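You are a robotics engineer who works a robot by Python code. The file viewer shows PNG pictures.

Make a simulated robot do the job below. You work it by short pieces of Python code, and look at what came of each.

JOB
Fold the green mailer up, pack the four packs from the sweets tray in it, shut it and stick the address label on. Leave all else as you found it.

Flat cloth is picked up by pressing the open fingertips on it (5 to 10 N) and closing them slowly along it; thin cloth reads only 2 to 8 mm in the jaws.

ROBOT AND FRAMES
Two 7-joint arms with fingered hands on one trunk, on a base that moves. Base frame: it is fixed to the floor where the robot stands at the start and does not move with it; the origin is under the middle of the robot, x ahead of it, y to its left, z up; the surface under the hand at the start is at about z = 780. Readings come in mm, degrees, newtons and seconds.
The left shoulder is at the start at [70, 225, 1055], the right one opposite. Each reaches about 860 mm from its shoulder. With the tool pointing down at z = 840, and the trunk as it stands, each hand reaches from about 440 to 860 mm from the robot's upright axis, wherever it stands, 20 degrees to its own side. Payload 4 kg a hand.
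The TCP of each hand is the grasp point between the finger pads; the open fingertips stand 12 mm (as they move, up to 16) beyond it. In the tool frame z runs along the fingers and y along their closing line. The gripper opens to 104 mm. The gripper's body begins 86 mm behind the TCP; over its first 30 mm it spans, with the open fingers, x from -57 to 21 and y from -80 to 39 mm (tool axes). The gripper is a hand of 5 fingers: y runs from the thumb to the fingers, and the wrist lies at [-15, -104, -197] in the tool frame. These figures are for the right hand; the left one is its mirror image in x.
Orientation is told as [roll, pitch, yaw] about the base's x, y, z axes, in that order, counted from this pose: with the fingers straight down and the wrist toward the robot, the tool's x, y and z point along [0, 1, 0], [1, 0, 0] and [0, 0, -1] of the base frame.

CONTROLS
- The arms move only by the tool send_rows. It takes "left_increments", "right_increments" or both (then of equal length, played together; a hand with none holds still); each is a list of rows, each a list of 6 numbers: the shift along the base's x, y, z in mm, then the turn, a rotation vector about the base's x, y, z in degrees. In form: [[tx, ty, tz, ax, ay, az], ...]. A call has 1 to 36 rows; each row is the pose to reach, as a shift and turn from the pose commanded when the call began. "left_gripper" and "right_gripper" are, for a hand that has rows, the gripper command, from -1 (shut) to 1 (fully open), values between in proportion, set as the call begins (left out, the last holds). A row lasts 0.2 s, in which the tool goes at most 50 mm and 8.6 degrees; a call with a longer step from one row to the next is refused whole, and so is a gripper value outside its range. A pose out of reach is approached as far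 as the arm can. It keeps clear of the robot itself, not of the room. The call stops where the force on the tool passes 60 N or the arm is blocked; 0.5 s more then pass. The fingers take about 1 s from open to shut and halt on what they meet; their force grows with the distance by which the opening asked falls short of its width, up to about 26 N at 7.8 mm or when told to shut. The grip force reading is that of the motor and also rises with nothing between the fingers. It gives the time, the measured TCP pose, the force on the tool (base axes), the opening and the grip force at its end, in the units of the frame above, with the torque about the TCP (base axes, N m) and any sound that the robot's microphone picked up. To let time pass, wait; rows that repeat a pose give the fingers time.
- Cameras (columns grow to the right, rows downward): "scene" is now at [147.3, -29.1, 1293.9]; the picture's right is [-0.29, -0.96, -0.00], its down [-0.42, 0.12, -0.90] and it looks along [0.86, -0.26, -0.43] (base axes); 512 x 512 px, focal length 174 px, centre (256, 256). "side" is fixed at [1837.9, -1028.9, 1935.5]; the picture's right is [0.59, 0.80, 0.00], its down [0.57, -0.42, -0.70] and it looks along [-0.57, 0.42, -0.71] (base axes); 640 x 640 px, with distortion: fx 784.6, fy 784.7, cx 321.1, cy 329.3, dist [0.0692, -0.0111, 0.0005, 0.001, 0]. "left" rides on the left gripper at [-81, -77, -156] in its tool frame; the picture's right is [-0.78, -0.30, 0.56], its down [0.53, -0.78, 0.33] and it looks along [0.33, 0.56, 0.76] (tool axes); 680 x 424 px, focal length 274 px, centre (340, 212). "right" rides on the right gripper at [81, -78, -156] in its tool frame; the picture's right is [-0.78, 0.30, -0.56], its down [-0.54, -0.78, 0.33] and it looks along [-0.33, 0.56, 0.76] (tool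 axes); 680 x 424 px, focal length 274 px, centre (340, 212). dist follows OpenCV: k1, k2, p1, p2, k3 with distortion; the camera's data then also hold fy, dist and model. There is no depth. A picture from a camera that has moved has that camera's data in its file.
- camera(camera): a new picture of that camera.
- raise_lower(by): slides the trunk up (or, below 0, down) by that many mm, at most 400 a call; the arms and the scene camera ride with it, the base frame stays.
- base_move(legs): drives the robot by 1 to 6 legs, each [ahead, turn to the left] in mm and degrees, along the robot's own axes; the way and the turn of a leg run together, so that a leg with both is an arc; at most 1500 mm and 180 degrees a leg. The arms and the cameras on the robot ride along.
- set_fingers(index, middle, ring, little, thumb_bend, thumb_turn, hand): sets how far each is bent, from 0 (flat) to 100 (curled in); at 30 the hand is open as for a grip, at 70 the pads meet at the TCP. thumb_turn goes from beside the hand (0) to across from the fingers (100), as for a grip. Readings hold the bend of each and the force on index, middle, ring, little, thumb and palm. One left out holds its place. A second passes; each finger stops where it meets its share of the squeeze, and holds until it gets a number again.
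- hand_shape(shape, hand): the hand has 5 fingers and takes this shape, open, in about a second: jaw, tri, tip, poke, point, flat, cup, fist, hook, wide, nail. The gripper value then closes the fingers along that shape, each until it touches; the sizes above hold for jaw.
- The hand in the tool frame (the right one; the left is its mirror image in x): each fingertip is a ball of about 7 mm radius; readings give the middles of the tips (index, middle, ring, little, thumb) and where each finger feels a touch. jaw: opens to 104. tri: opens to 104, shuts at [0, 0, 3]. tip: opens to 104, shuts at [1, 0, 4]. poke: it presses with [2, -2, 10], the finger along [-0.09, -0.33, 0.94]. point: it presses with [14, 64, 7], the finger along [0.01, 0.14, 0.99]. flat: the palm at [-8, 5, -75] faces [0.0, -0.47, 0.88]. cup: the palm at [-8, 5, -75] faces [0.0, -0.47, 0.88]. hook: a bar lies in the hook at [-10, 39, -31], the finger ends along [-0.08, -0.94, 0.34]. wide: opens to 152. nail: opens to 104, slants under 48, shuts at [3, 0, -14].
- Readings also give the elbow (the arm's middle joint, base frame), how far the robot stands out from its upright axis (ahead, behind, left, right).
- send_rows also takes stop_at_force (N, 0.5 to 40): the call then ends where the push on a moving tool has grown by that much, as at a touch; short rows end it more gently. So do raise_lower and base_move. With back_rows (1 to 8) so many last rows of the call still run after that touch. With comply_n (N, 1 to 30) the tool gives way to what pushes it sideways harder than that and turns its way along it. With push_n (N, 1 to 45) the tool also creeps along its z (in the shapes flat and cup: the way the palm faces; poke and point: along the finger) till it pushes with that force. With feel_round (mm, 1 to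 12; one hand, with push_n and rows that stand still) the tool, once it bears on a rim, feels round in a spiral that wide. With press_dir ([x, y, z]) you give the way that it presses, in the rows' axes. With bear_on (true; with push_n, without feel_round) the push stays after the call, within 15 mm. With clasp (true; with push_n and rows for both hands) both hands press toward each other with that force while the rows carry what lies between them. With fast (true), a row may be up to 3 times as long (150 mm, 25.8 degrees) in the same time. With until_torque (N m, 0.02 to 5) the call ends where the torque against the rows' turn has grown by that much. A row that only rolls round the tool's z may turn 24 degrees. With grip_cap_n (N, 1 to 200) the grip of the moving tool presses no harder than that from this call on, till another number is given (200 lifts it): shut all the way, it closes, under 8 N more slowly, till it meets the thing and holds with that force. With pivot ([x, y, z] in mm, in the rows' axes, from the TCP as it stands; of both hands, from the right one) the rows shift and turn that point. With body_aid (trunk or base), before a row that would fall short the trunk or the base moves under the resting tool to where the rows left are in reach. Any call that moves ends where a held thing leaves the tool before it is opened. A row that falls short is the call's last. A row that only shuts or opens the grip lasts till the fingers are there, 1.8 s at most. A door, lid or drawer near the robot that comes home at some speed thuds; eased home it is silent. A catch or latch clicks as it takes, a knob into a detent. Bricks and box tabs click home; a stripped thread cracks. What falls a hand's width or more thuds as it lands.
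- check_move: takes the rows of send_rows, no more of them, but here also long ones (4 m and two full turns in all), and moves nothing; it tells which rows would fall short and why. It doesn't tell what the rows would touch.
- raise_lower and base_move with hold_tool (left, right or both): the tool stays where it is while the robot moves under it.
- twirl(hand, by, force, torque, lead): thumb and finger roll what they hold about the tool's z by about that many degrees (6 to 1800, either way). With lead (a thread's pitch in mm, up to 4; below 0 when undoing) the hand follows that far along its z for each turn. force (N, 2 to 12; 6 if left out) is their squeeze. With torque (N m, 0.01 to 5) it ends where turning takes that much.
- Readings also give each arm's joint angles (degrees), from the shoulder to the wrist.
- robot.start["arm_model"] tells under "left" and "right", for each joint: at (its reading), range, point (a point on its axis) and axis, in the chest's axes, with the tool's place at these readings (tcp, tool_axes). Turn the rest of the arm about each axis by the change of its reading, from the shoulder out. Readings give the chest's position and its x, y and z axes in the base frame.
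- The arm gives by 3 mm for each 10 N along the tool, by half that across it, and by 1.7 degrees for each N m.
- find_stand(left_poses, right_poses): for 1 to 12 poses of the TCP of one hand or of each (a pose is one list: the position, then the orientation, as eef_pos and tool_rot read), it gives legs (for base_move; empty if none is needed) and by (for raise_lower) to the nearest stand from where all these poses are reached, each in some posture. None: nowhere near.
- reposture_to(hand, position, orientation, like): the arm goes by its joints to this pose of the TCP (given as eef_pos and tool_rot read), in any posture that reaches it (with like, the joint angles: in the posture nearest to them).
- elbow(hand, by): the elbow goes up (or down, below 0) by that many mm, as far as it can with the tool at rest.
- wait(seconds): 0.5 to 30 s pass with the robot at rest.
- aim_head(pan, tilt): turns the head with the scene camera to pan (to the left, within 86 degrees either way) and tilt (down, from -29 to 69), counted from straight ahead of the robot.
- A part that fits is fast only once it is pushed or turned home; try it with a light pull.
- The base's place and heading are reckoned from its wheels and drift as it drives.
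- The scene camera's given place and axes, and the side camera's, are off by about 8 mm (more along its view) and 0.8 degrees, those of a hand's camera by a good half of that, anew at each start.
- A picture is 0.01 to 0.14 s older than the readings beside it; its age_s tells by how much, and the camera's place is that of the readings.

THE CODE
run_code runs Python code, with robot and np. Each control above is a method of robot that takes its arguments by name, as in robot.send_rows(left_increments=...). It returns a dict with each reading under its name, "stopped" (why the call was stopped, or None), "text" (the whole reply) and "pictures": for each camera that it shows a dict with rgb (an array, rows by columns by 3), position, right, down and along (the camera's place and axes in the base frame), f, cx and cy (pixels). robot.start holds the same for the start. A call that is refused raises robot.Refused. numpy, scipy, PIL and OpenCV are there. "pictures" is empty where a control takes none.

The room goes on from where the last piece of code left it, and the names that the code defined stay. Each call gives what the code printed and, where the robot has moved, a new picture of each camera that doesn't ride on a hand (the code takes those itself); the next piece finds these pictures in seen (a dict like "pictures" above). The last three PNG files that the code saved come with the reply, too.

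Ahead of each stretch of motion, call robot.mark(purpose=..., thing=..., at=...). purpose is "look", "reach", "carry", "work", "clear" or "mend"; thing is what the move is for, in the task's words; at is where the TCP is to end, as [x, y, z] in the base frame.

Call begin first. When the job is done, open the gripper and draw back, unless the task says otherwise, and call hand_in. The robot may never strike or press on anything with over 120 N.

Request:
begin()

```text
The code runs in /workdir/runs/start0.
clock: 0.0
left_eef_pos: [509.3, 17.9, 1037.4]
left_tool_rot: [0.0, 0.0, 0.0]
left_contact_force: [0.5, -0.4, -0.5]
left_torque: [-0.01, 0.04, 0.04]
left_finger_gap: 103.8
left_grasp_force: 0.1
left_shape: jaw
left_bend: [30.0, 30.0, 30.0, 30.0, 30.0, 97.0]
left_finger forces: [0.0, 0.0, 0.0, 0.1, 0.0, 0.0]
left_fingertips: [[-5.9, 57.9, 2.6], [10.9, 58.8, 3.8], [28.0, 60.0, 0.1], [43.2, 57.9, -19.3], [-0.7, -58.6, 1.2]]
left_joint angles: [91.3, 15.6, -58.0, 104.1, 58.5, -115.2, 71.4]
left_elbow: [391.9, 299.5, 1072.8]
right_eef_pos: [471.5, -387.3, 1065.7]
right_tool_rot: [0.0, 0.1, 0.0]
right_contact_force: [0.5, -0.7, -1.2]
right_torque: [0.04, -0.01, -0.01]
right_finger_gap: 103.8
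right_grasp_force: 0.0
right_shape: jaw
right_bend: [30.0, 30.0, 30.0, 30.0, 30.0, 97.0]
right_finger forces: [0.0, 0.1, 0.1, 0.1, 0.0, 0.0]
right_fingertips: [[6.4, 58.3, 2.9], [-11.4, 59.0, 4.4], [-27.5, 59.1, 0.0], [-43.4, 57.3, -18.8], [-0.4, -59.0, 1.6]]
right_joint angles: [1.8, 116.2, 18.2, 109.2, 105.1, -65.2, 27.9]
right_elbow: [82.4, -515.8, 1205.6]
trunk travel left (down, up): [-550.0, 390.0]
robot x, y, heading: [3.6, -0.4, -0.1]
stands out: [585.0, 270.0, 367.0, 596.0]
chest position: [0.3, -0.2, 1054.9]
chest axes: [[1.0, 0.0, -0.0002], [0.0, 1.0, 0.0001], [0.0002, -0.0001, 1.0]]
head pan, tilt: [-16.6, 25.7]
at 0 s; pictures: scene, side
```

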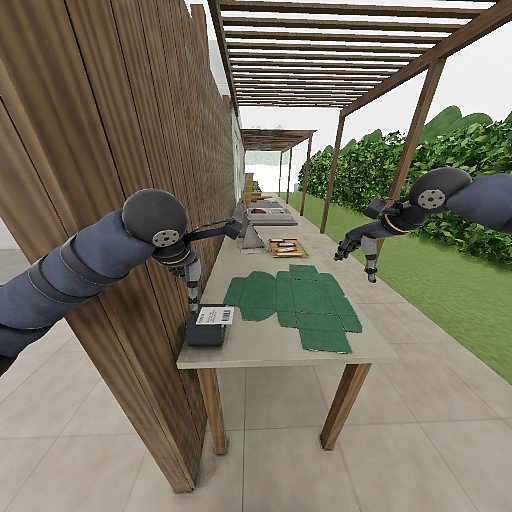

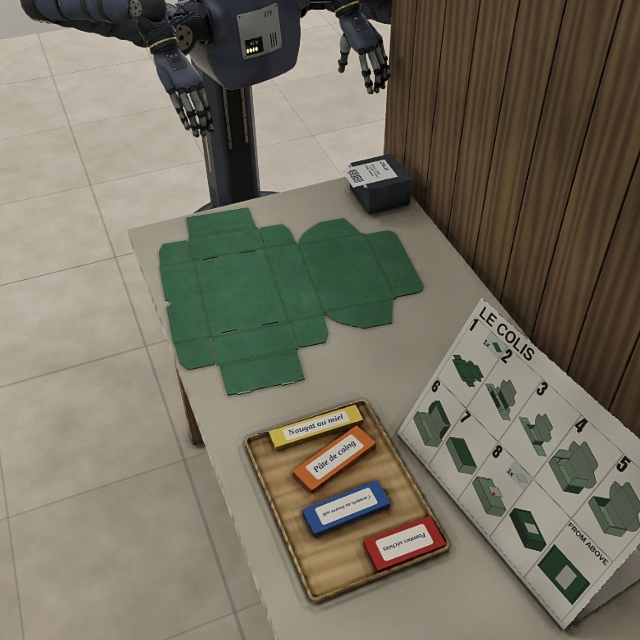

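```python
import numpy as np, cv2
from PIL import Image
print(robot.start.keys())
P=robot.start['pictures']
for k,v in P.items():
    print(k,{a:(b if a!='rgb' else b.shape) for a,b in v.items()})
def crop(pic,x0,y0,x1,y1,s,name):
    im=Image.fromarray(pic['rgb'] if isinstance(pic,dict) else pic).crop((x0,y0,x1,y1))
    im=im.resize((int((x1-x0)*s),int((y1-y0)*s)),Image.BICUBIC); im.save(name)
crop(P['side'],390,285,640,640,4,'a.png')
crop(P['side'],140,140,440,410,4,'b.png')
crop(P['scene'],170,190,410,380,5,'c.png')
print(robot.start['arm_model'])
```

```text
dict_keys(['stopped', 'text', 'clock', 'left_eef_pos', 'left_tool_rot', 'left_contact_force', 'left_torque', 'left_finger_gap', 'left_grasp_force', 'left_shape', 'left_bend', 'left_finger forces', 'left_fingertips', 'left_joint angles', 'left_elbow', 'right_eef_pos', 'right_tool_rot', 'right_contact_force', 'right_torque', 'right_finger_gap', 'right_grasp_force', 'right_shape', 'right_bend', 'right_finger forces', 'right_fingertips', 'right_joint angles', 'right_elbow', 'trunk travel left (down, up)', 'robot x, y, heading', 'stands out', 'chest position', 'chest axes', 'head pan, tilt', 'pictures', 'arm_model'])
scene {'position': array([ 147.3,  -29.1, 1293.9]), 'right': array([-2.855e-01, -9.584e-01, -1.000e-04]), 'down': array([-0.4153,  0.1238, -0.9012]), 'along': array([ 0.8637, -0.2573, -0.4333]), 'f': 173.6, 'cx': 256.0, 'cy': 256.0, 'age_s': 0.04, 'rgb': (512, 512, 3)}
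right {'position': array([ 394.2, -306.6, 1221.9]), 'right': array([ 0.2959, -0.7758,  0.5574]), 'down': array([-0.7769, -0.5349, -0.332 ]), 'along': array([ 0.5558, -0.3348, -0.761 ]), 'f': 273.6, 'cx': 340.0, 'cy': 212.0, 'age_s': 0.026, 'rgb': (424, 680, 3)}
left {'position': array([ 429.8,  -63.9, 1192.3]), 'right': array([-0.2959, -0.777 , -0.5557]), 'down': array([-0.777 ,  0.5342, -0.3332]), 'along': array([ 0.5557,  0.3331, -0.7618]), 'f': 273.6, 'cx': 340.0, 'cy': 212.0, 'age_s': 0.056, 'rgb': (424, 680, 3)}
side {'position': array([ 1837.9, -1028.9,  1935.5]), 'right': array([0.5939, 0.8046, 0.    ]), 'down': array([ 0.5722, -0.4223, -0.7031]), 'along': array([-0.5657,  0.4175, -0.7111]), 'f': 784.6, 'cx': 321.1, 'cy': 329.3, 'fy': 784.7, 'dist': array([ 0.0692, -0.0111,  0.0005,  0.001 ,  0.    ]), 'model': 'radial', 'age_s': 0.099, 'rgb': (640, 640, 3)}
{'left': {'at': [91.32, 15.57, -58.0, 104.07, 58.52, -115.17, 71.38], 'range': [[-66.0, 170.0], [-23.0, 147.0], [-147.0, 147.0], [2.0, 144.0], [-164.0, 164.0], [-115.0, 115.0], [-172.0, 172.0]], 'point': [[69.8, 155.2, 0.1], [69.8, 225.2, 0.0], [165.2, 251.7, 2.3], [391.9, 297.4, 18.1], [409.2, 213.6, 72.1], [403.8, 32.8, 180.4], [436.9, 32.8, 136.5]], 'axis': [[0.0, -1.0, 0.0001], [-0.0232, 0.0001, 0.9997], [-0.963, -0.2684, -0.0223], [0.1619, -0.5105, -0.8445], [0.0252, 0.8576, -0.5136], [-0.7568, -0.3193, -0.5704], [-0.6019, 0.0001, 0.7986]], 'slides': [False, False, False, False, False, False, False], 'tcp': [508.3, 17.7, -16.9], 'tool_axes': [[0.0001, 1.0, -0.0001], [1.0, -0.0001, 0.0001], [0.0001, -0.0001, -1.0]]}, 'right': {'at': [1.78, 116.2, 18.19, 109.18, 105.07, -65.18, 27.9], 'range': [[-66.0, 170.0], [-23.0, 147.0], [-147.0, 147.0], [2.0, 144.0], [-164.0, 164.0], [-115.0, 115.0], [-172.0, 172.0]],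 'point': [[69.8, -154.8, 0.1], [69.8, -224.8, 0.1], [68.5, -313.7, 43.8], [84.1, -518.2, 152.0], [178.6, -492.0, 177.0], [366.9, -402.5, 208.0], [400.0, -402.5, 164.1]], 'axis': [[0.0, -1.0, 0.0001], [-0.9995, 0.0, -0.0312], [-0.0138, -0.8972, 0.4414], [-0.3386, 0.4196, 0.8422], [0.8931, 0.425, 0.1473], [0.3739, -0.8836, 0.2818], [0.6018, -0.0001, -0.7987]], 'slides': [False, False, False, False, False, False, False], 'tcp': [471.3, -387.5, 10.8], 'tool_axes': [[-0.0002, 1.0, -0.0003], [1.0, 0.0002, -0.0001], [-0.0001, -0.0003, -1.0]]}}
at 0 s; pictures: a.png, b.png, c.png
```

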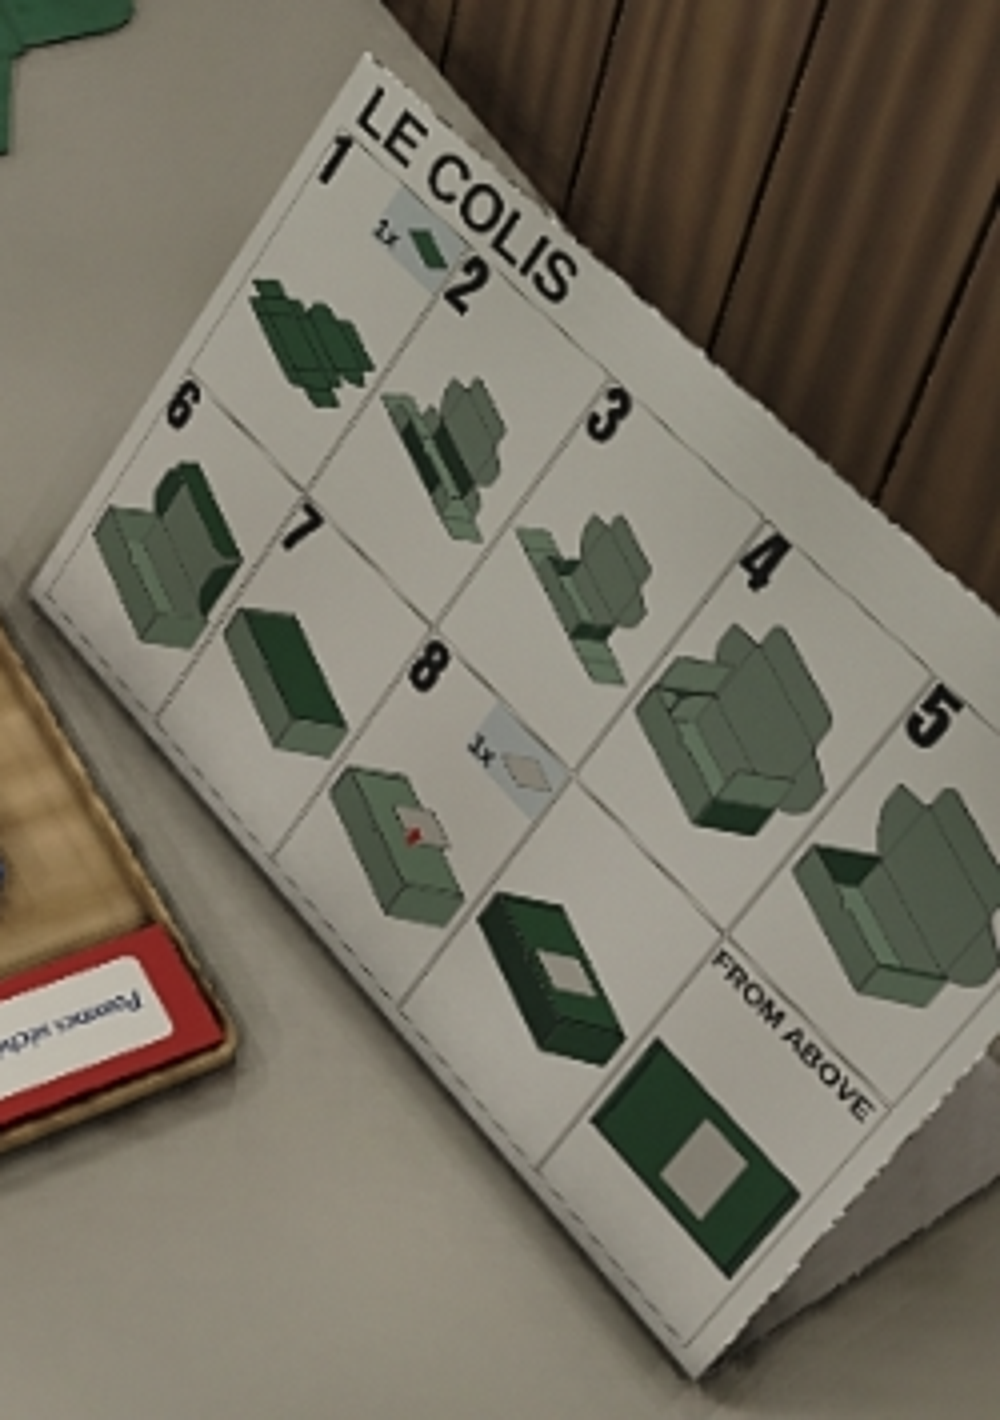

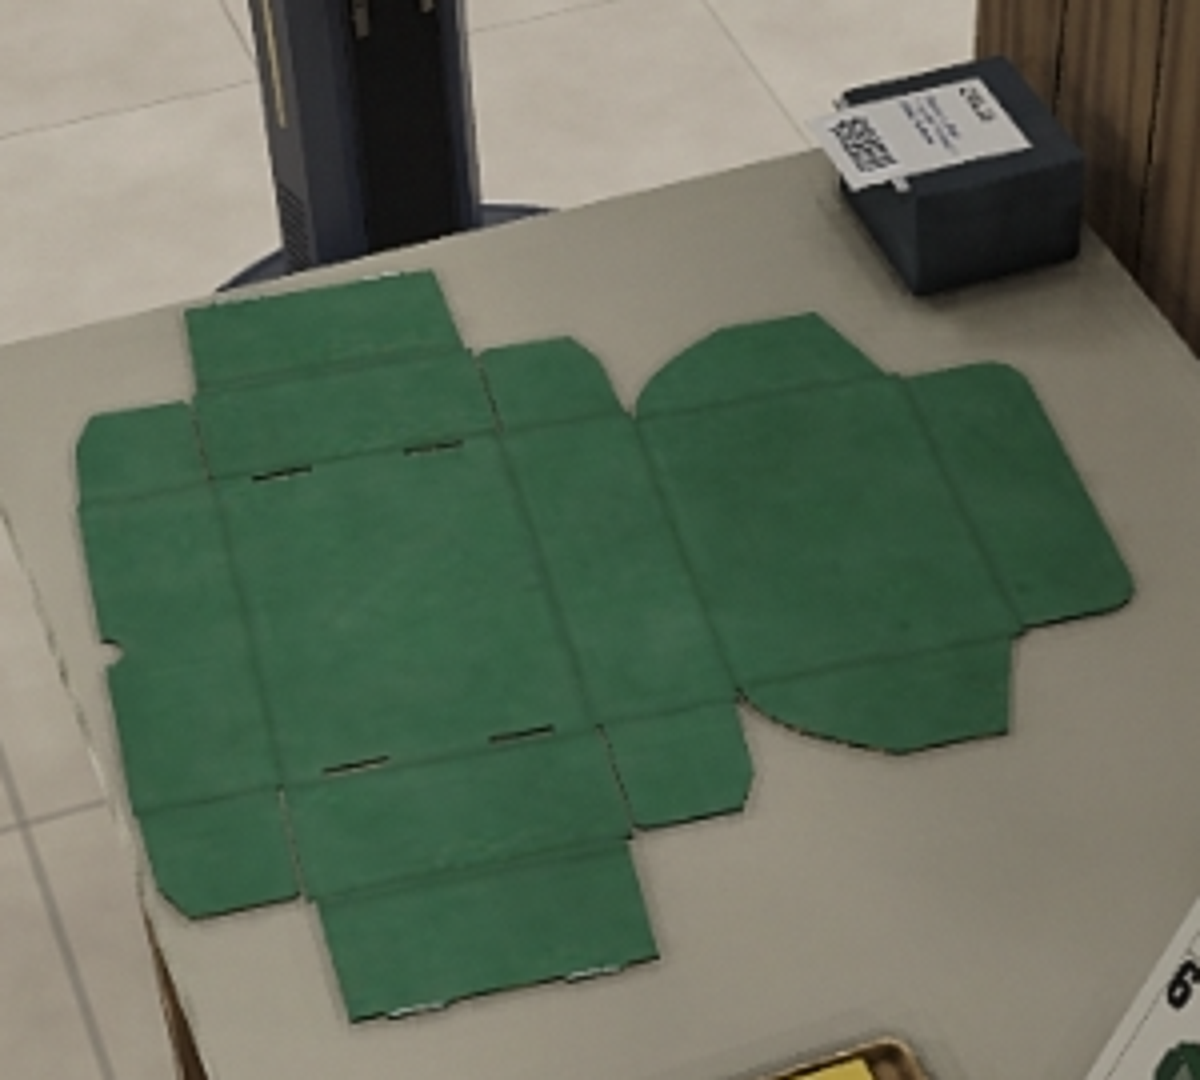

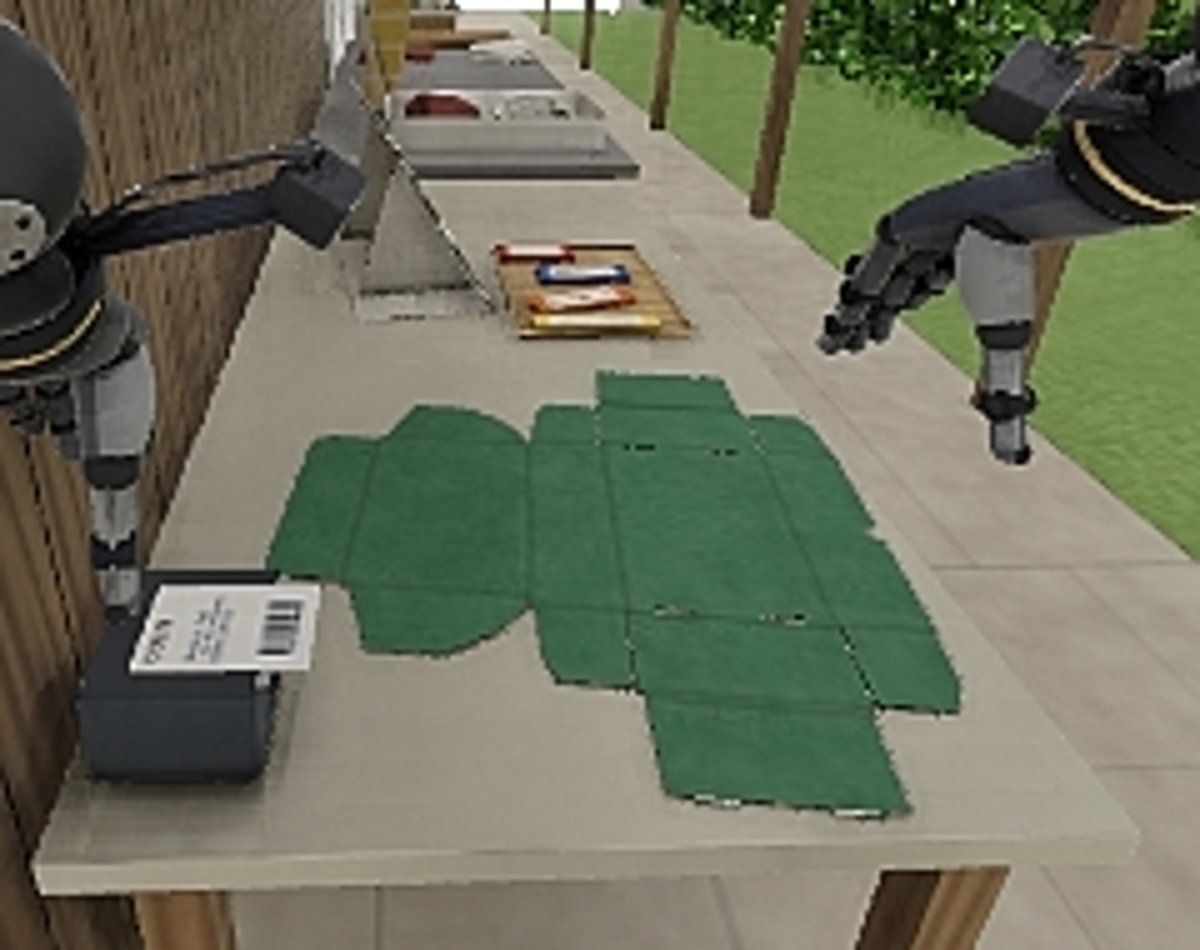

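```python
def proj(pic,X):
    X=np.atleast_2d(np.array(X,float))-pic['position']
    x=X@pic['right'];y=X@pic['down'];z=X@pic['along']
    z=np.where(z<1,np.nan,z)
    u=x/z;v=y/z
    if 'dist' in pic:
        k1,k2,p1,p2,k3=pic['dist'];r2=u*u+v*v;d=1+k1*r2+k2*r2**2+k3*r2**3
        u,v=u*d+2*p1*u*v+p2*(r2+2*u*u),v*d+p1*(r2+2*v*v)+2*p2*u*v
    return np.stack([pic['cx']+pic['f']*u,pic['cy']+pic.get('fy',pic['f'])*v],-1)
def ray(pic,uv):
    u,v=uv
    if 'dist' in pic:
        K=np.array([[pic['f'],0,pic['cx']],[0,pic.get('fy',pic['f']),pic['cy']],[0,0,1]])
        x,y=cv2.undistortPoints(np.array([[[u,v]]],float),K,np.array(pic['dist'])).ravel()
    else: x,y=(u-pic['cx'])/pic['f'],(v-pic['cy'])/pic['f']
    d=x*pic['right']+y*pic['down']+pic['along'];return d/np.linalg.norm(d)
def onz(pic,uv,z=780):
    d=ray(pic,uv);return pic['position']+d*(z-pic['position'][2])/d[2]
def tri(obs):
    A=np.zeros((3,3));b=np.zeros(3)
    for pic,uv in obs:
        d=ray(pic,uv);M=np.eye(3)-np.outer(d,d);A+=M;b+=M@pic['position']
    X=np.linalg.solve(A,b)
    return X,[float(np.linalg.norm(np.cross(X-p['position'],ray(p,uv)))) for p,uv in obs]
def ortho(pic,x0,x1,y0,y1,z=780,s=1.5,name=None,grid=50):
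    # picture up = +x, picture left = +y
    H=int((x1-x0)*s);W=int((y1-y0)*s)
    xs=x1-(np.arange(H)+.5)/s;ys=y1-(np.arange(W)+.5)/s
    XX,YY=np.meshgrid(xs,ys,indexing='ij')
    uv=proj(pic,np.stack([XX.ravel(),YY.ravel(),np.full(XX.size,z)],1)).reshape(H,W,2).astype(np.float32)
    uv=np.nan_to_num(uv,nan=-10)
    im=cv2.remap(pic['rgb'],uv[...,0]-.5,uv[...,1]-.5,cv2.INTER_CUBIC)
    if grid:
        for x in range(int(np.ceil(x0/grid))*grid,int(x1),grid):
            r=int((x1-x)*s);cv2.line(im,(0,r),(12,r),(255,255,0),1);cv2.putText(im,str(x),(14,r+4),0,.4,(255,255,0),1)
            for y in range(int(np.ceil(y0/grid))*grid,int(y1),grid):
                cv2.circle(im,(int((y1-y)*s),r),1,(255,0,0),-1)
        for y in range(int(np.ceil(y0/grid))*grid,int(y1),grid):
            c=int((y1-y)*s);cv2.line(im,(c,0),(c,12),(255,255,0),1);cv2.putText(im,str(y),(c-14,24),0,.4,(255,255,0),1)
    if name: Image.fromarray(im).save(name)
    return im
ortho(P['side'],300,1450,-650,250,s=1.1,name='a.png')
ortho(P['scene'],300,1450,-650,250,s=1.1,name='b.png')
Image.fromarray(np.vstack([P['left']['rgb'],P['right']['rgb']])).resize((1020,1272),Image.BICUBIC).save('c.png')
```

```text
at 0 s; pictures: a.png, b.png, c.png
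```

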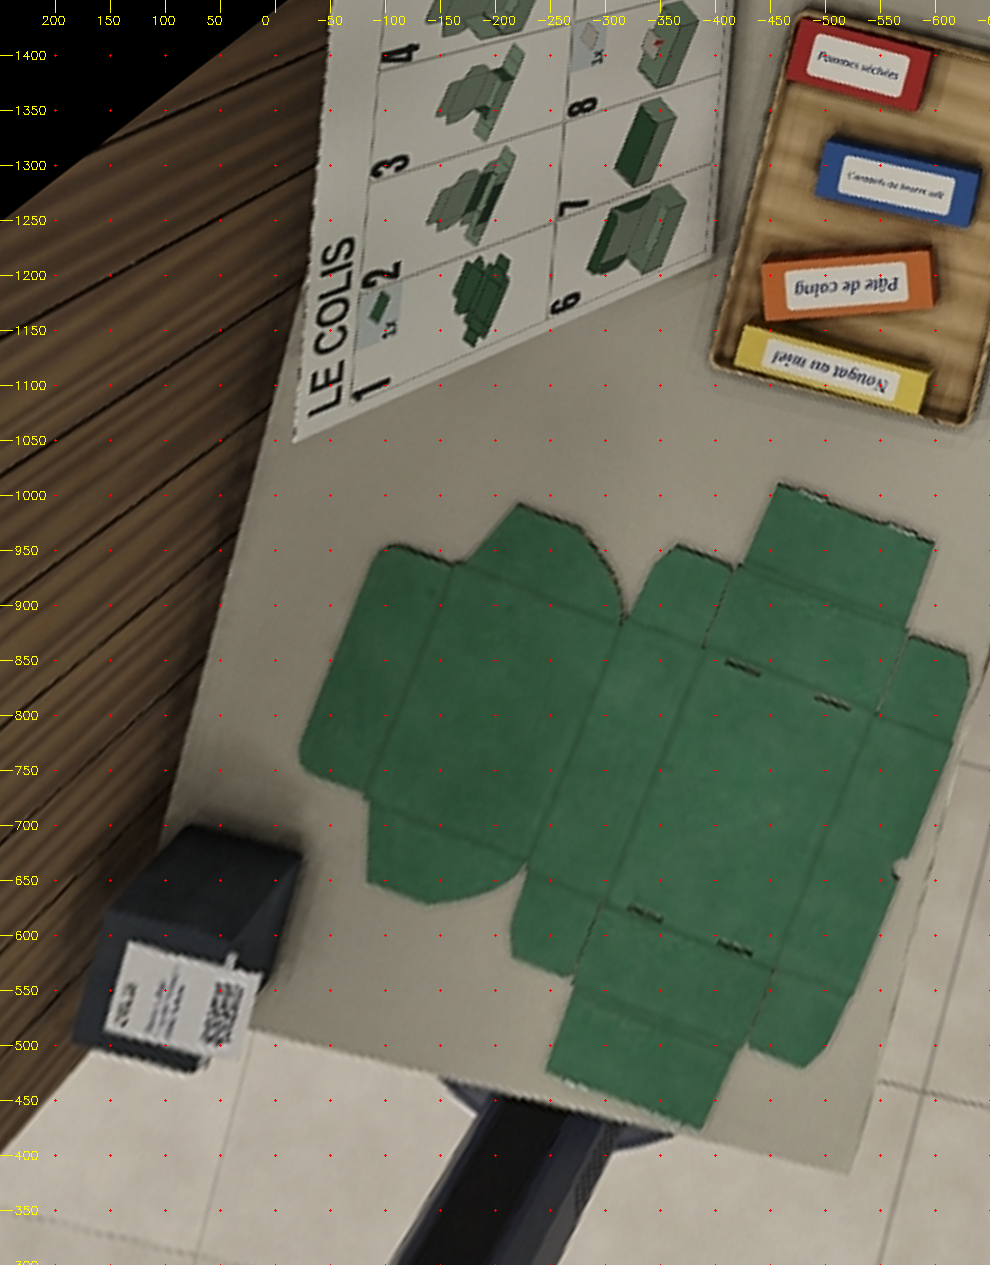

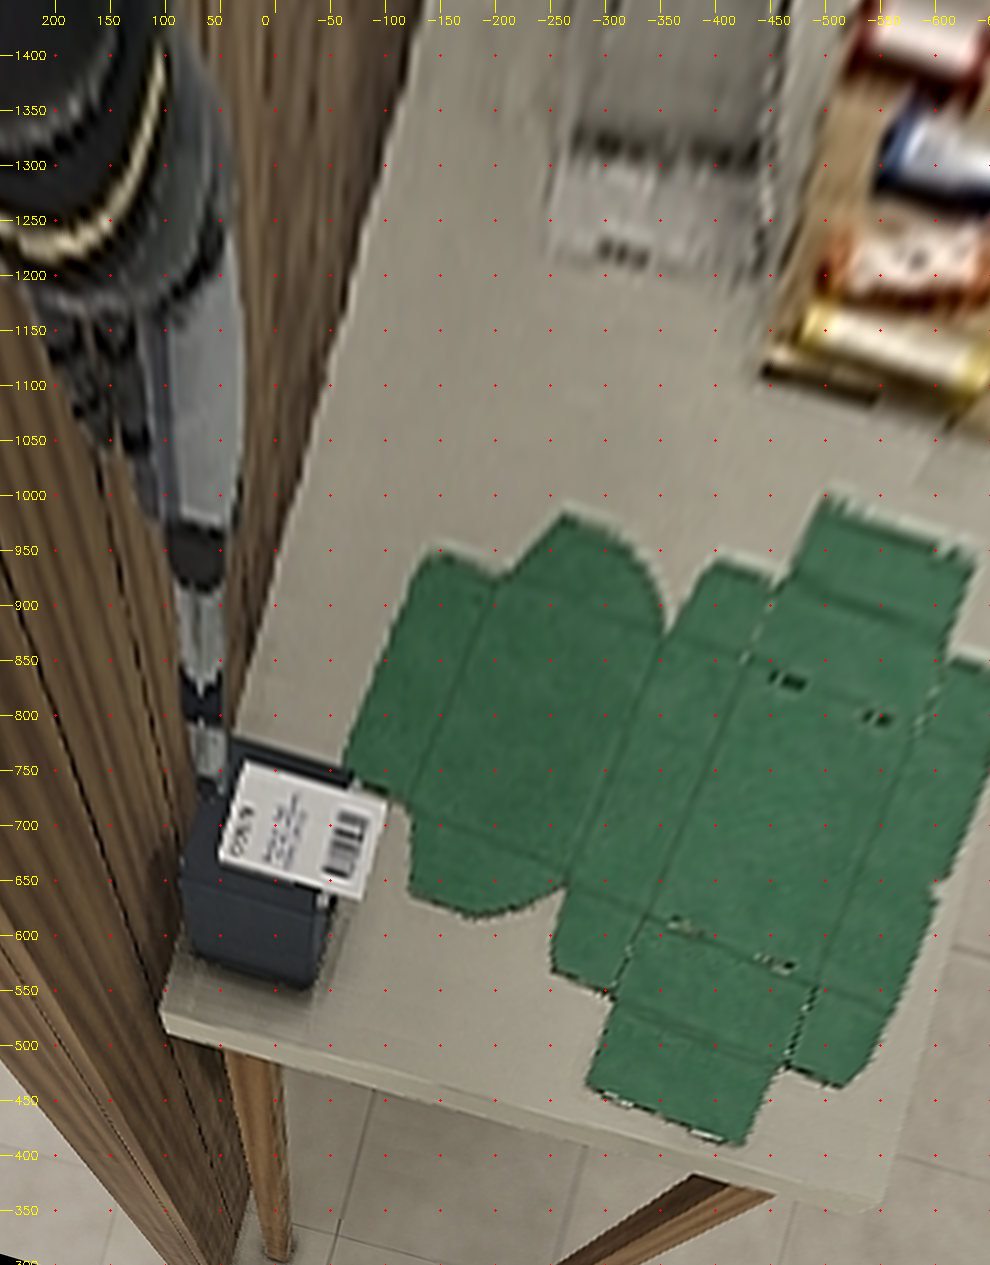

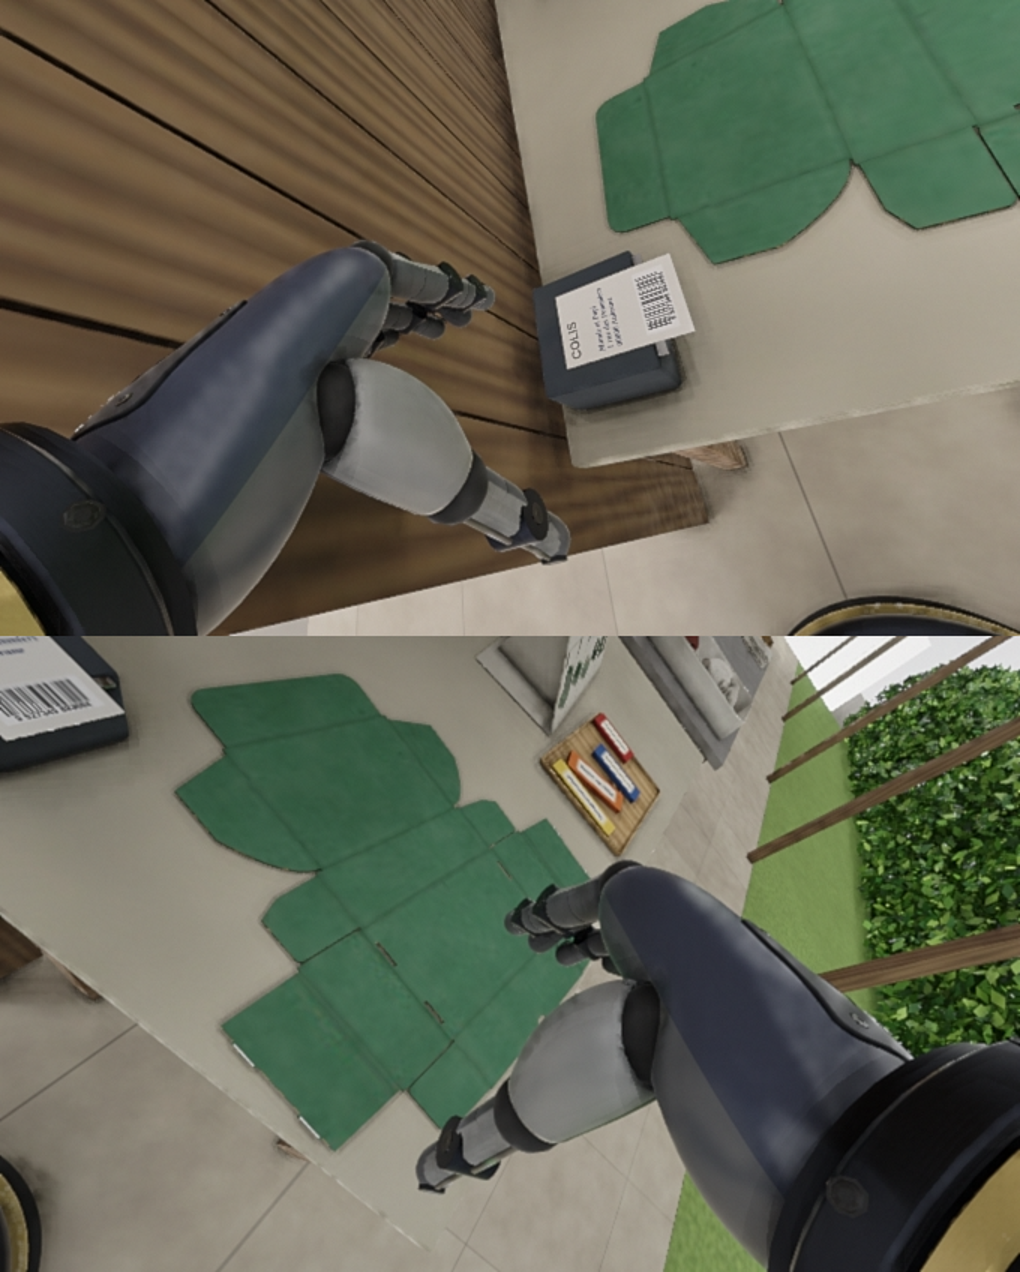

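```python
import time
def snap(cam,n=1):
    acc=None
    for i in range(n):
        r=robot.camera(camera=cam);p=r['pictures'][cam]
        acc=p['rgb'].astype(float) if acc is None else acc+p['rgb']
    p=dict(p);p['rgb']=np.clip(acc/n+.5,0,255).astype(np.uint8);p['r']={k:v for k,v in r.items() if k not in('pictures',)}
    return p
S0={c:snap(c,4) for c in ['side','scene','left','right']}
print(S0['side']['r']['text'])
src=np.float32([[390+365/4,285+52/4],[390+30/4,285+592/4],[390+695/4,285+1380/4],[390+1230/4,285+775/4]])
dst=np.float32([[0,0],[0,900],[1500,900],[1500,0]])
M=cv2.getPerspectiveTransform(src-.5,dst)
im=cv2.warpPerspective(S0['side']['rgb'],M,(1500,900),flags=cv2.INTER_CUBIC)
Image.fromarray(np.clip(im*1.5,0,255).astype(np.uint8)).save('a.png')
crop(S0['right'],100,10,420,350,4,'b.png')
crop(S0['left'],340,0,680,290,4,'c.png')
```

```text
taken
at 0 s; pictures: a.png, b.png, c.png
```

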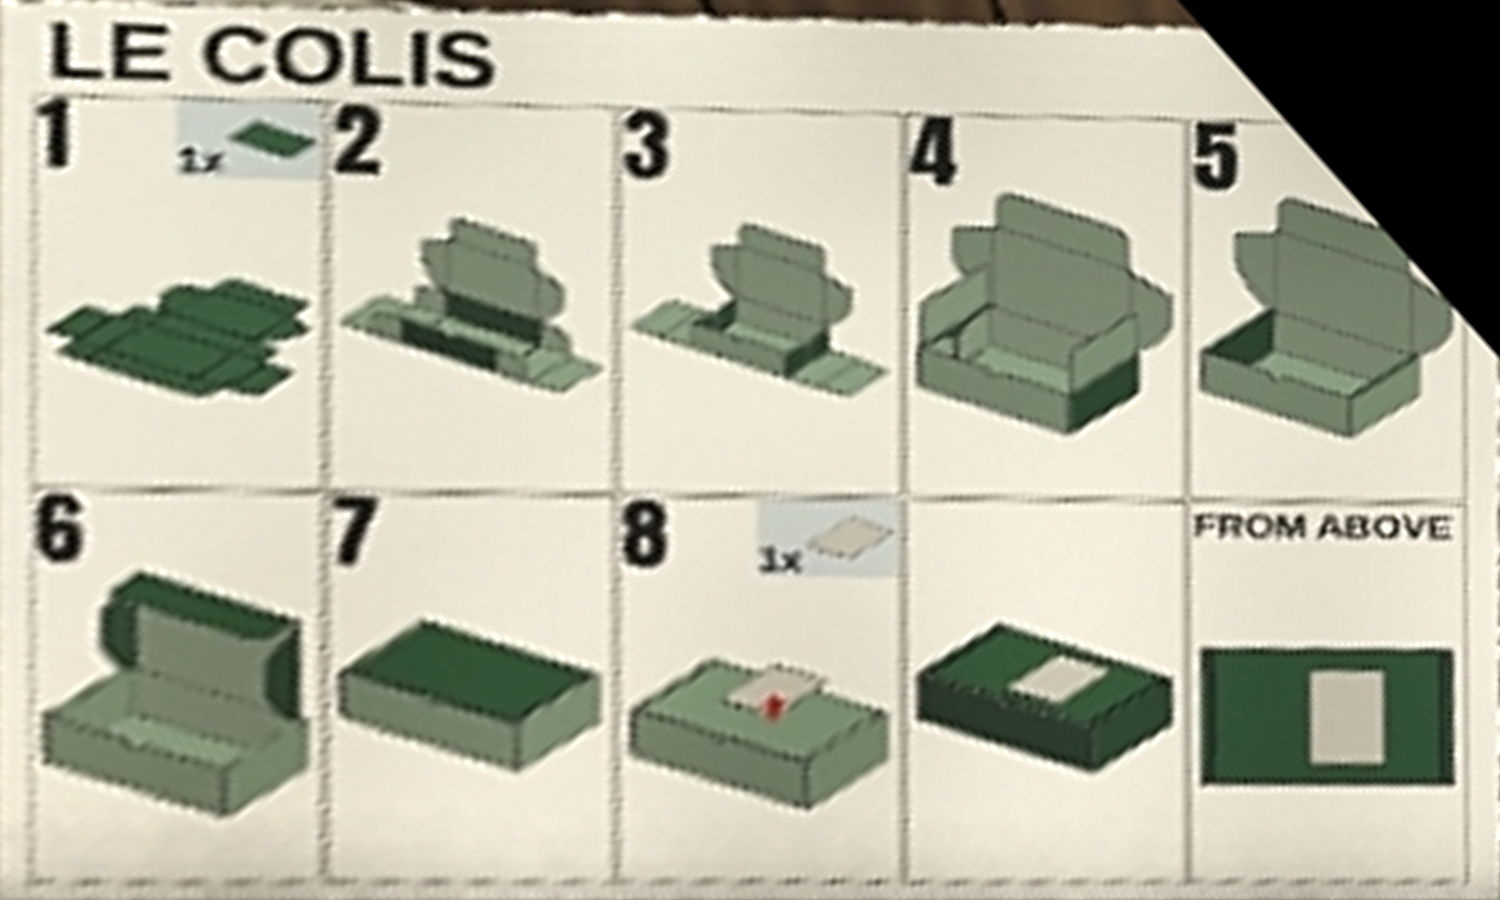

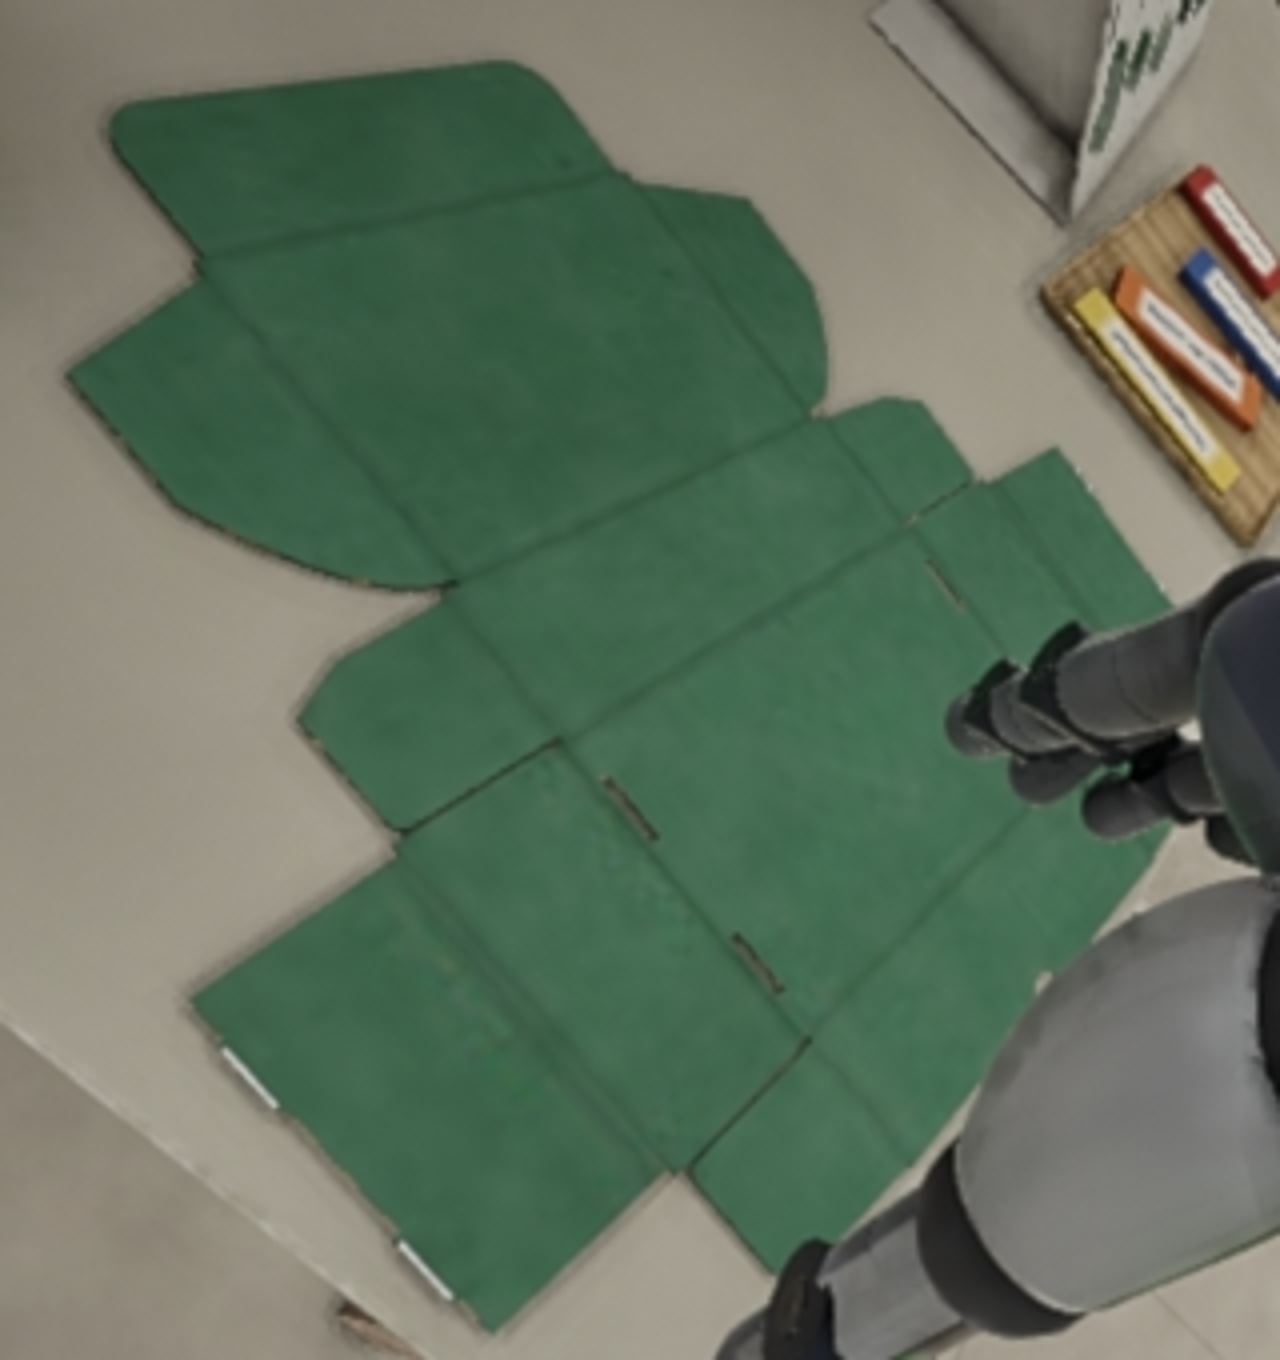

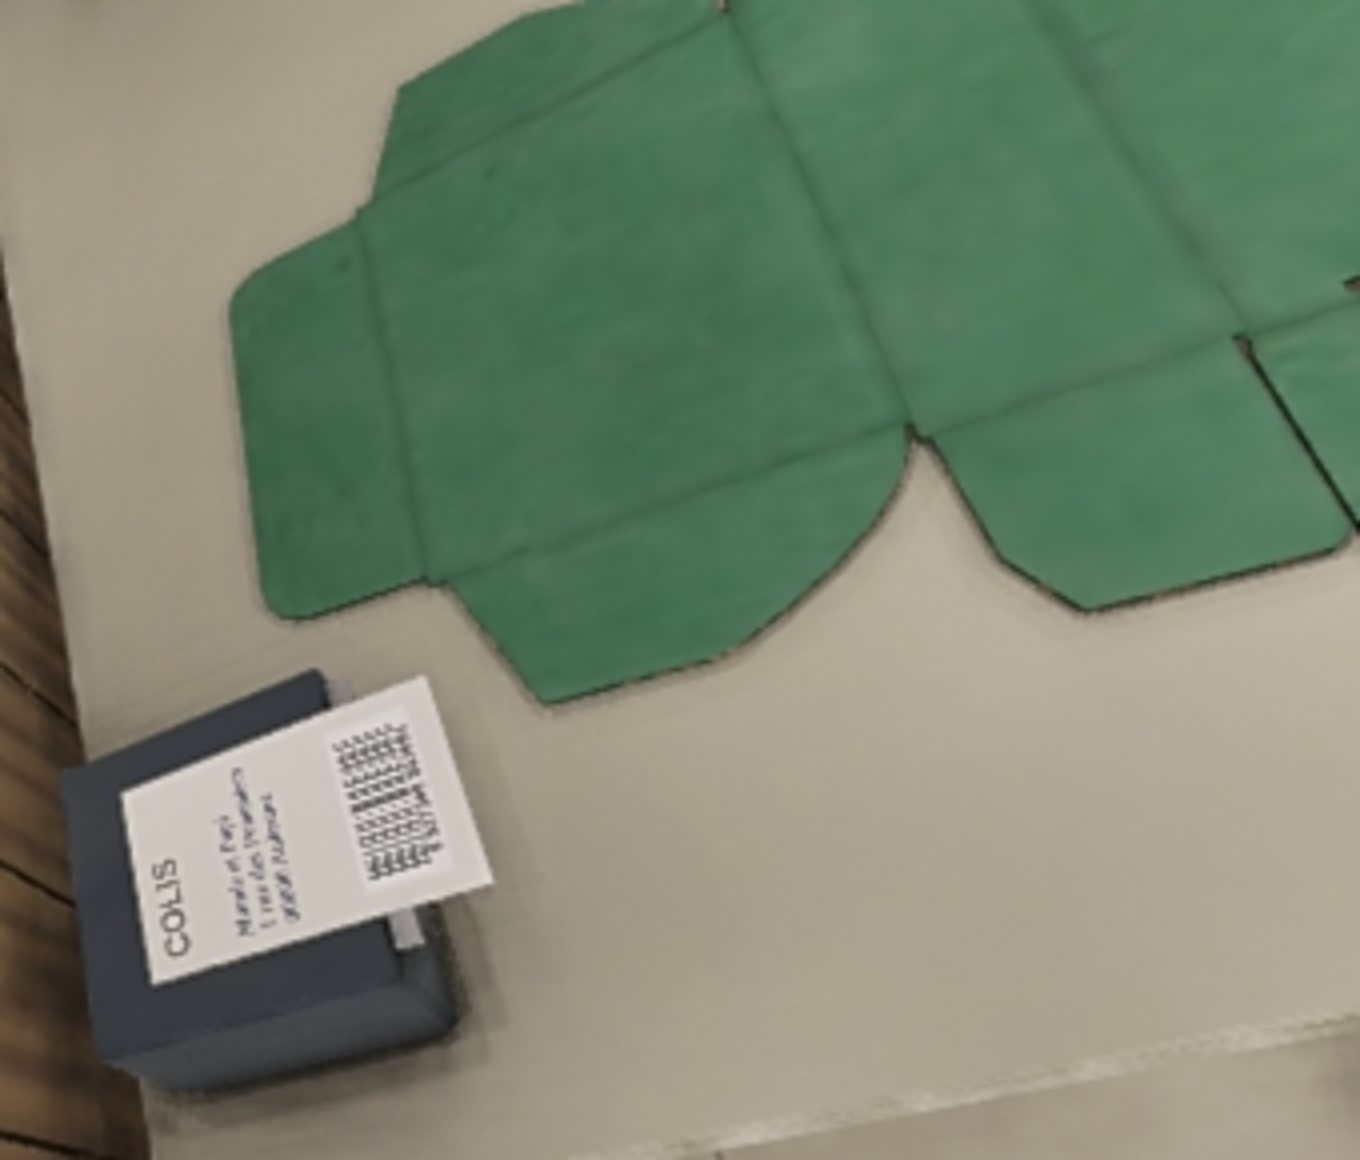

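```python
from scipy.spatial.transform import Rotation as Rot
from scipy.optimize import least_squares
def ortho2(pic,O,eu,ev,u0,u1,v0,v1,s=2,name=None,grid=20,gain=1):
    H=int((v1-v0)*s);W=int((u1-u0)*s)
    us=u0+(np.arange(W)+.5)/s;vs=v1-(np.arange(H)+.5)/s
    VV,UU=np.meshgrid(vs,us,indexing='ij')
    X=np.array(O,float)+UU.reshape(-1,1)*np.array(eu)+VV.reshape(-1,1)*np.array(ev)
    uv=np.nan_to_num(proj(pic,X).reshape(H,W,2).astype(np.float32),nan=-10)
    im=cv2.remap(pic['rgb'],uv[...,0]-.5,uv[...,1]-.5,cv2.INTER_CUBIC)
    im=np.clip(im*float(gain),0,255).astype(np.uint8)
    if grid:
        for u in range(int(np.ceil(u0/grid))*grid,int(u1),grid):
            c=int((u-u0)*s)
            if u%(2*grid)==0: cv2.putText(im,str(u),(c-12,12),0,.38,(255,255,0),1)
            for v in range(int(np.ceil(v0/grid))*grid,int(v1),grid):
                cv2.circle(im,(c,int((v1-v)*s)),1,(255,0,0) if (u%100 or v%100) else (255,255,0),-1)
        for v in range(int(np.ceil(v0/grid))*grid,int(v1),grid):
            if v%(2*grid)==0: cv2.putText(im,str(v),(1,int((v1-v)*s)+4),0,.38,(255,255,0),1)
    if name: Image.fromarray(im).save(name)
    return im
def c4(x0,y0,s): return lambda a,b:(x0+a/s,y0+b/s)
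R_=c4(100,10,4);L_=c4(340,0,4);S_=c4(140,140,4);C_=c4(170,190,5)
corr={
'BL':dict(right=R_(560,740),left=L_(1240,337),side=S_(500,432),scene=C_(628,612)),
'FL':dict(right=R_(810,1040),side=S_(211,479),scene=C_(832,625)),
'BR':dict(right=R_(910,522),side=S_(600,725),scene=C_(600,440)),
'FR':dict(side=S_(281,787),scene=C_(757,447)),
'HL':dict(right=R_(455,583),left=L_(911,426),side=S_(635,417),scene=C_(531,603)),
'HR':dict(right=R_(815,413),left=L_(725,10),side=S_(738,690),scene=C_(528,442)),
'TL':dict(right=R_(202,260),left=L_(426,579),side=S_(903,377)),
'TR':dict(right=R_(620,174),left=L_(365,207),side=S_(1022,630)),
'DL':dict(right=R_(68,375),left=L_(543,703),side=S_(815,312),scene=C_(362,652)),
'DR':dict(right=R_(748,200),left=L_(400,88),side=S_(1008,731),scene=C_(415,405)),
'ILB':dict(right=R_(192,1000),side=S_(433,269),scene=C_(666,797)),
'ILF':dict(right=R_(493,1331),side=S_(185,309),scene=C_(911,812)),
'IRB':dict(right=R_(1058,448),side=S_(659,956),scene=C_(597,371)),
'IRF':dict(side=S_(351,1020),scene=C_(724,377)),
'EBL':dict(right=R_(299,718),left=L_(1086,609),side=S_(570,337),scene=C_(555,682)),
}
for k,o in corr.items():
    X,e=tri([(S0[c],uv) for c,uv in o.items()])
    print(k,X.round(0),np.round(e,0),{c:onz(S0[c],uv,782)[:2].round(0).tolist() for c,uv in o.items()})
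```

```text
BL [ 622. -318.  787.] [ 4.  6. 21. 19.] {'right': [625.0, -315.0], 'left': [623.0, -328.0], 'side': [632.0, -299.0], 'scene': [615.0, -336.0]}
FL [ 561. -468.  786.] [ 3. 17. 16.] {'right': [564.0, -472.0], 'side': [570.0, -454.0], 'scene': [556.0, -485.0]}
BR [ 857. -408.  787.] [ 3. 19. 21.] {'right': [863.0, -407.0], 'side': [863.0, -390.0], 'scene': [853.0, -430.0]}
FR [ 794. -562.  786.] [18. 18.] {'side': [803.0, -547.0], 'scene': [793.0, -584.0]}
HL [ 658. -249.  785.] [ 4.  8. 22. 19.] {'right': [662.0, -245.0], 'left': [658.0, -258.0], 'side': [667.0, -229.0], 'scene': [647.0, -265.0]}
HR [ 878. -335.  786.] [ 5.  5. 19. 20.] {'right': [885.0, -331.0], 'left': [878.0, -341.0], 'side': [884.0, -316.0], 'scene': [872.0, -355.0]}
TL [727. -97. 783.] [ 1. 15. 15.] {'right': [726.0, -96.0], 'left': [719.0, -110.0], 'side': [730.0, -81.0]}
TR [ 935. -181.  784.] [ 2. 15. 14.] {'right': [936.0, -178.0], 'left': [927.0, -194.0], 'side': [938.0, -166.0]}
DL [ 644. -106.  784.] [ 5.  9. 21. 16.] {'right': [647.0, -100.0], 'left': [641.0, -115.0], 'side': [650.0, -85.0], 'scene': [635.0, -120.0]}
DR [ 987. -241.  784.] [ 6.  6. 19. 19.] {'right': [992.0, -234.0], 'left': [982.0, -244.0], 'side': [993.0, -221.0], 'scene': [981.0, -259.0]}
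ILB [ 470. -264.  785.] [ 1. 19. 19.] {'right': [471.0, -265.0], 'side': [478.0, -246.0], 'scene': [461.0, -281.0]}
ILF [ 415. -403.  788.] [ 2. 19. 18.] {'right': [416.0, -405.0], 'side': [424.0, -388.0], 'scene': [408.0, -424.0]}
IRB [1003. -476.  785.] [ 3. 19. 22.] {'right': [1007.0, -473.0], 'side': [1011.0, -458.0], 'scene': [996.0, -498.0]}
IRF [ 943. -617.  784.] [22. 22.] {'side': [956.0, -600.0], 'scene': [938.0, -640.0]}
EBL [ 574. -237.  786.] [ 3.  9. 22. 16.] {'right': [575.0, -234.0], 'left': [573.0, -247.0], 'side': [583.0, -217.0], 'scene': [567.0, -250.0]}
at 0 s; pictures: none, as the robot has not moved
```

```python
CAL={c:np.zeros(6) for c in ['side','scene','left','right']}   # shift, rotvec(deg) in the camera's own axes
def fix(pic,cam,d=None):
    d=CAL[cam] if d is None else d
    p=dict(pic)
    pos0=pic.get('pos0',pic['position']);A0=pic.get('A0')
    if A0 is None:
        A0=np.stack([pic['right'],pic['down'],pic['along']],1);U,_,Vt=np.linalg.svd(A0);A0=U@Vt
    A=A0@Rot.from_rotvec(d[3:],degrees=True).as_matrix()
    p.update(pos0=pos0,A0=A0,position=pos0+A0@d[:3],right=A[:,0],down=A[:,1],along=A[:,2],cam=cam)
    return p
cams=['side','scene','left','right'];keys=list(corr)
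sig={'side':[6,6,10,.6,.6,.6],'scene':[6,6,10,.6,.6,.6],'left':[3,3,5,.35,.35,.35],'right':[3,3,5,.35,.35,.35]}
def res(x):
    d={c:x[6*i:6*i+6] for i,c in enumerate(cams)};z=x[24];pts=x[25:].reshape(-1,2);r=[]
    pp={c:fix(S0[c],c,d[c]) for c in cams}
    for k,p in zip(keys,pts):
        for c,uv in corr[k].items(): r+=list((proj(pp[c],[p[0],p[1],z])[0]-uv)/.6)
    for c in cams: r+=list(d[c]/sig[c])
    r.append((z-783)/4)
    return np.array(r)
x0=np.r_[np.zeros(24),783,np.ravel([tri([(S0[c],uv) for c,uv in corr[k].items()])[0][:2] for k in keys])]
s=least_squares(res,x0,loss='soft_l1');x=s.x
for i,c in enumerate(cams): CAL[c]=x[6*i:6*i+6];print(c,CAL[c].round(2))
print('z',x[24],np.sqrt(np.mean(s.fun**2)))
PT=dict(zip(keys,x[25:].reshape(-1,2)))
O=np.r_[np.mean([PT[k] for k in['BL','FL','BR','FR']],0),x[24]]
eu=(PT['IRB']+PT['IRF']-PT['ILB']-PT['ILF']);eu=np.r_[eu/np.linalg.norm(eu),0];ev=np.cross([0,0,1],eu)
print(O,np.degrees(np.arctan2(eu[1],eu[0])))
for k in keys: q=np.r_[PT[k],O[2]]-O;print(k,round(q@eu,1),round(q@ev,1))
ortho2(fix(S0['side'],'side'),O,eu,ev,-320,320,-200,420,2.2,'a.png',gain=1.4)
ortho2(fix(S0['right'],'right'),O,eu,ev,-320,320,-200,420,2.2,'b.png',gain=1.4)
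ortho2(fix(S0['side'],'side'),O,eu,ev,-450,950,-300,600,1.05,'c.png',grid=50,gain=1.4)
```

```text
side [-2.07  0.41  2.11 -0.08 -0.67 -0.23]
scene [-1.31 -2.98  5.28 -0.1  -0.96  0.06]
left [-2.92  1.62  1.79  0.18 -0.27  0.22]
right [ 1.46  2.07  4.85 -0.15  0.2  -0.36]
z 783.6288070326756 0.5780369866656125
[ 710.00084848 -443.94540342  783.62880703] -21.119669636931217
BL -124.9 82.9
FL -124.9 -83.3
BR 124.7 83.5
FR 125.1 -83.0
HL -117.2 160.0
HR 117.0 161.0
TL -112.3 319.8
TR 111.3 317.7
DL -183.5 287.5
DR 181.4 288.1
ILB -285.5 74.4
ILF -285.2 -75.2
IRB 284.6 75.0
IRF 286.0 -75.7
EBL -200.5 140.1
at 0 s; pictures: a.png, b.png, c.png
```

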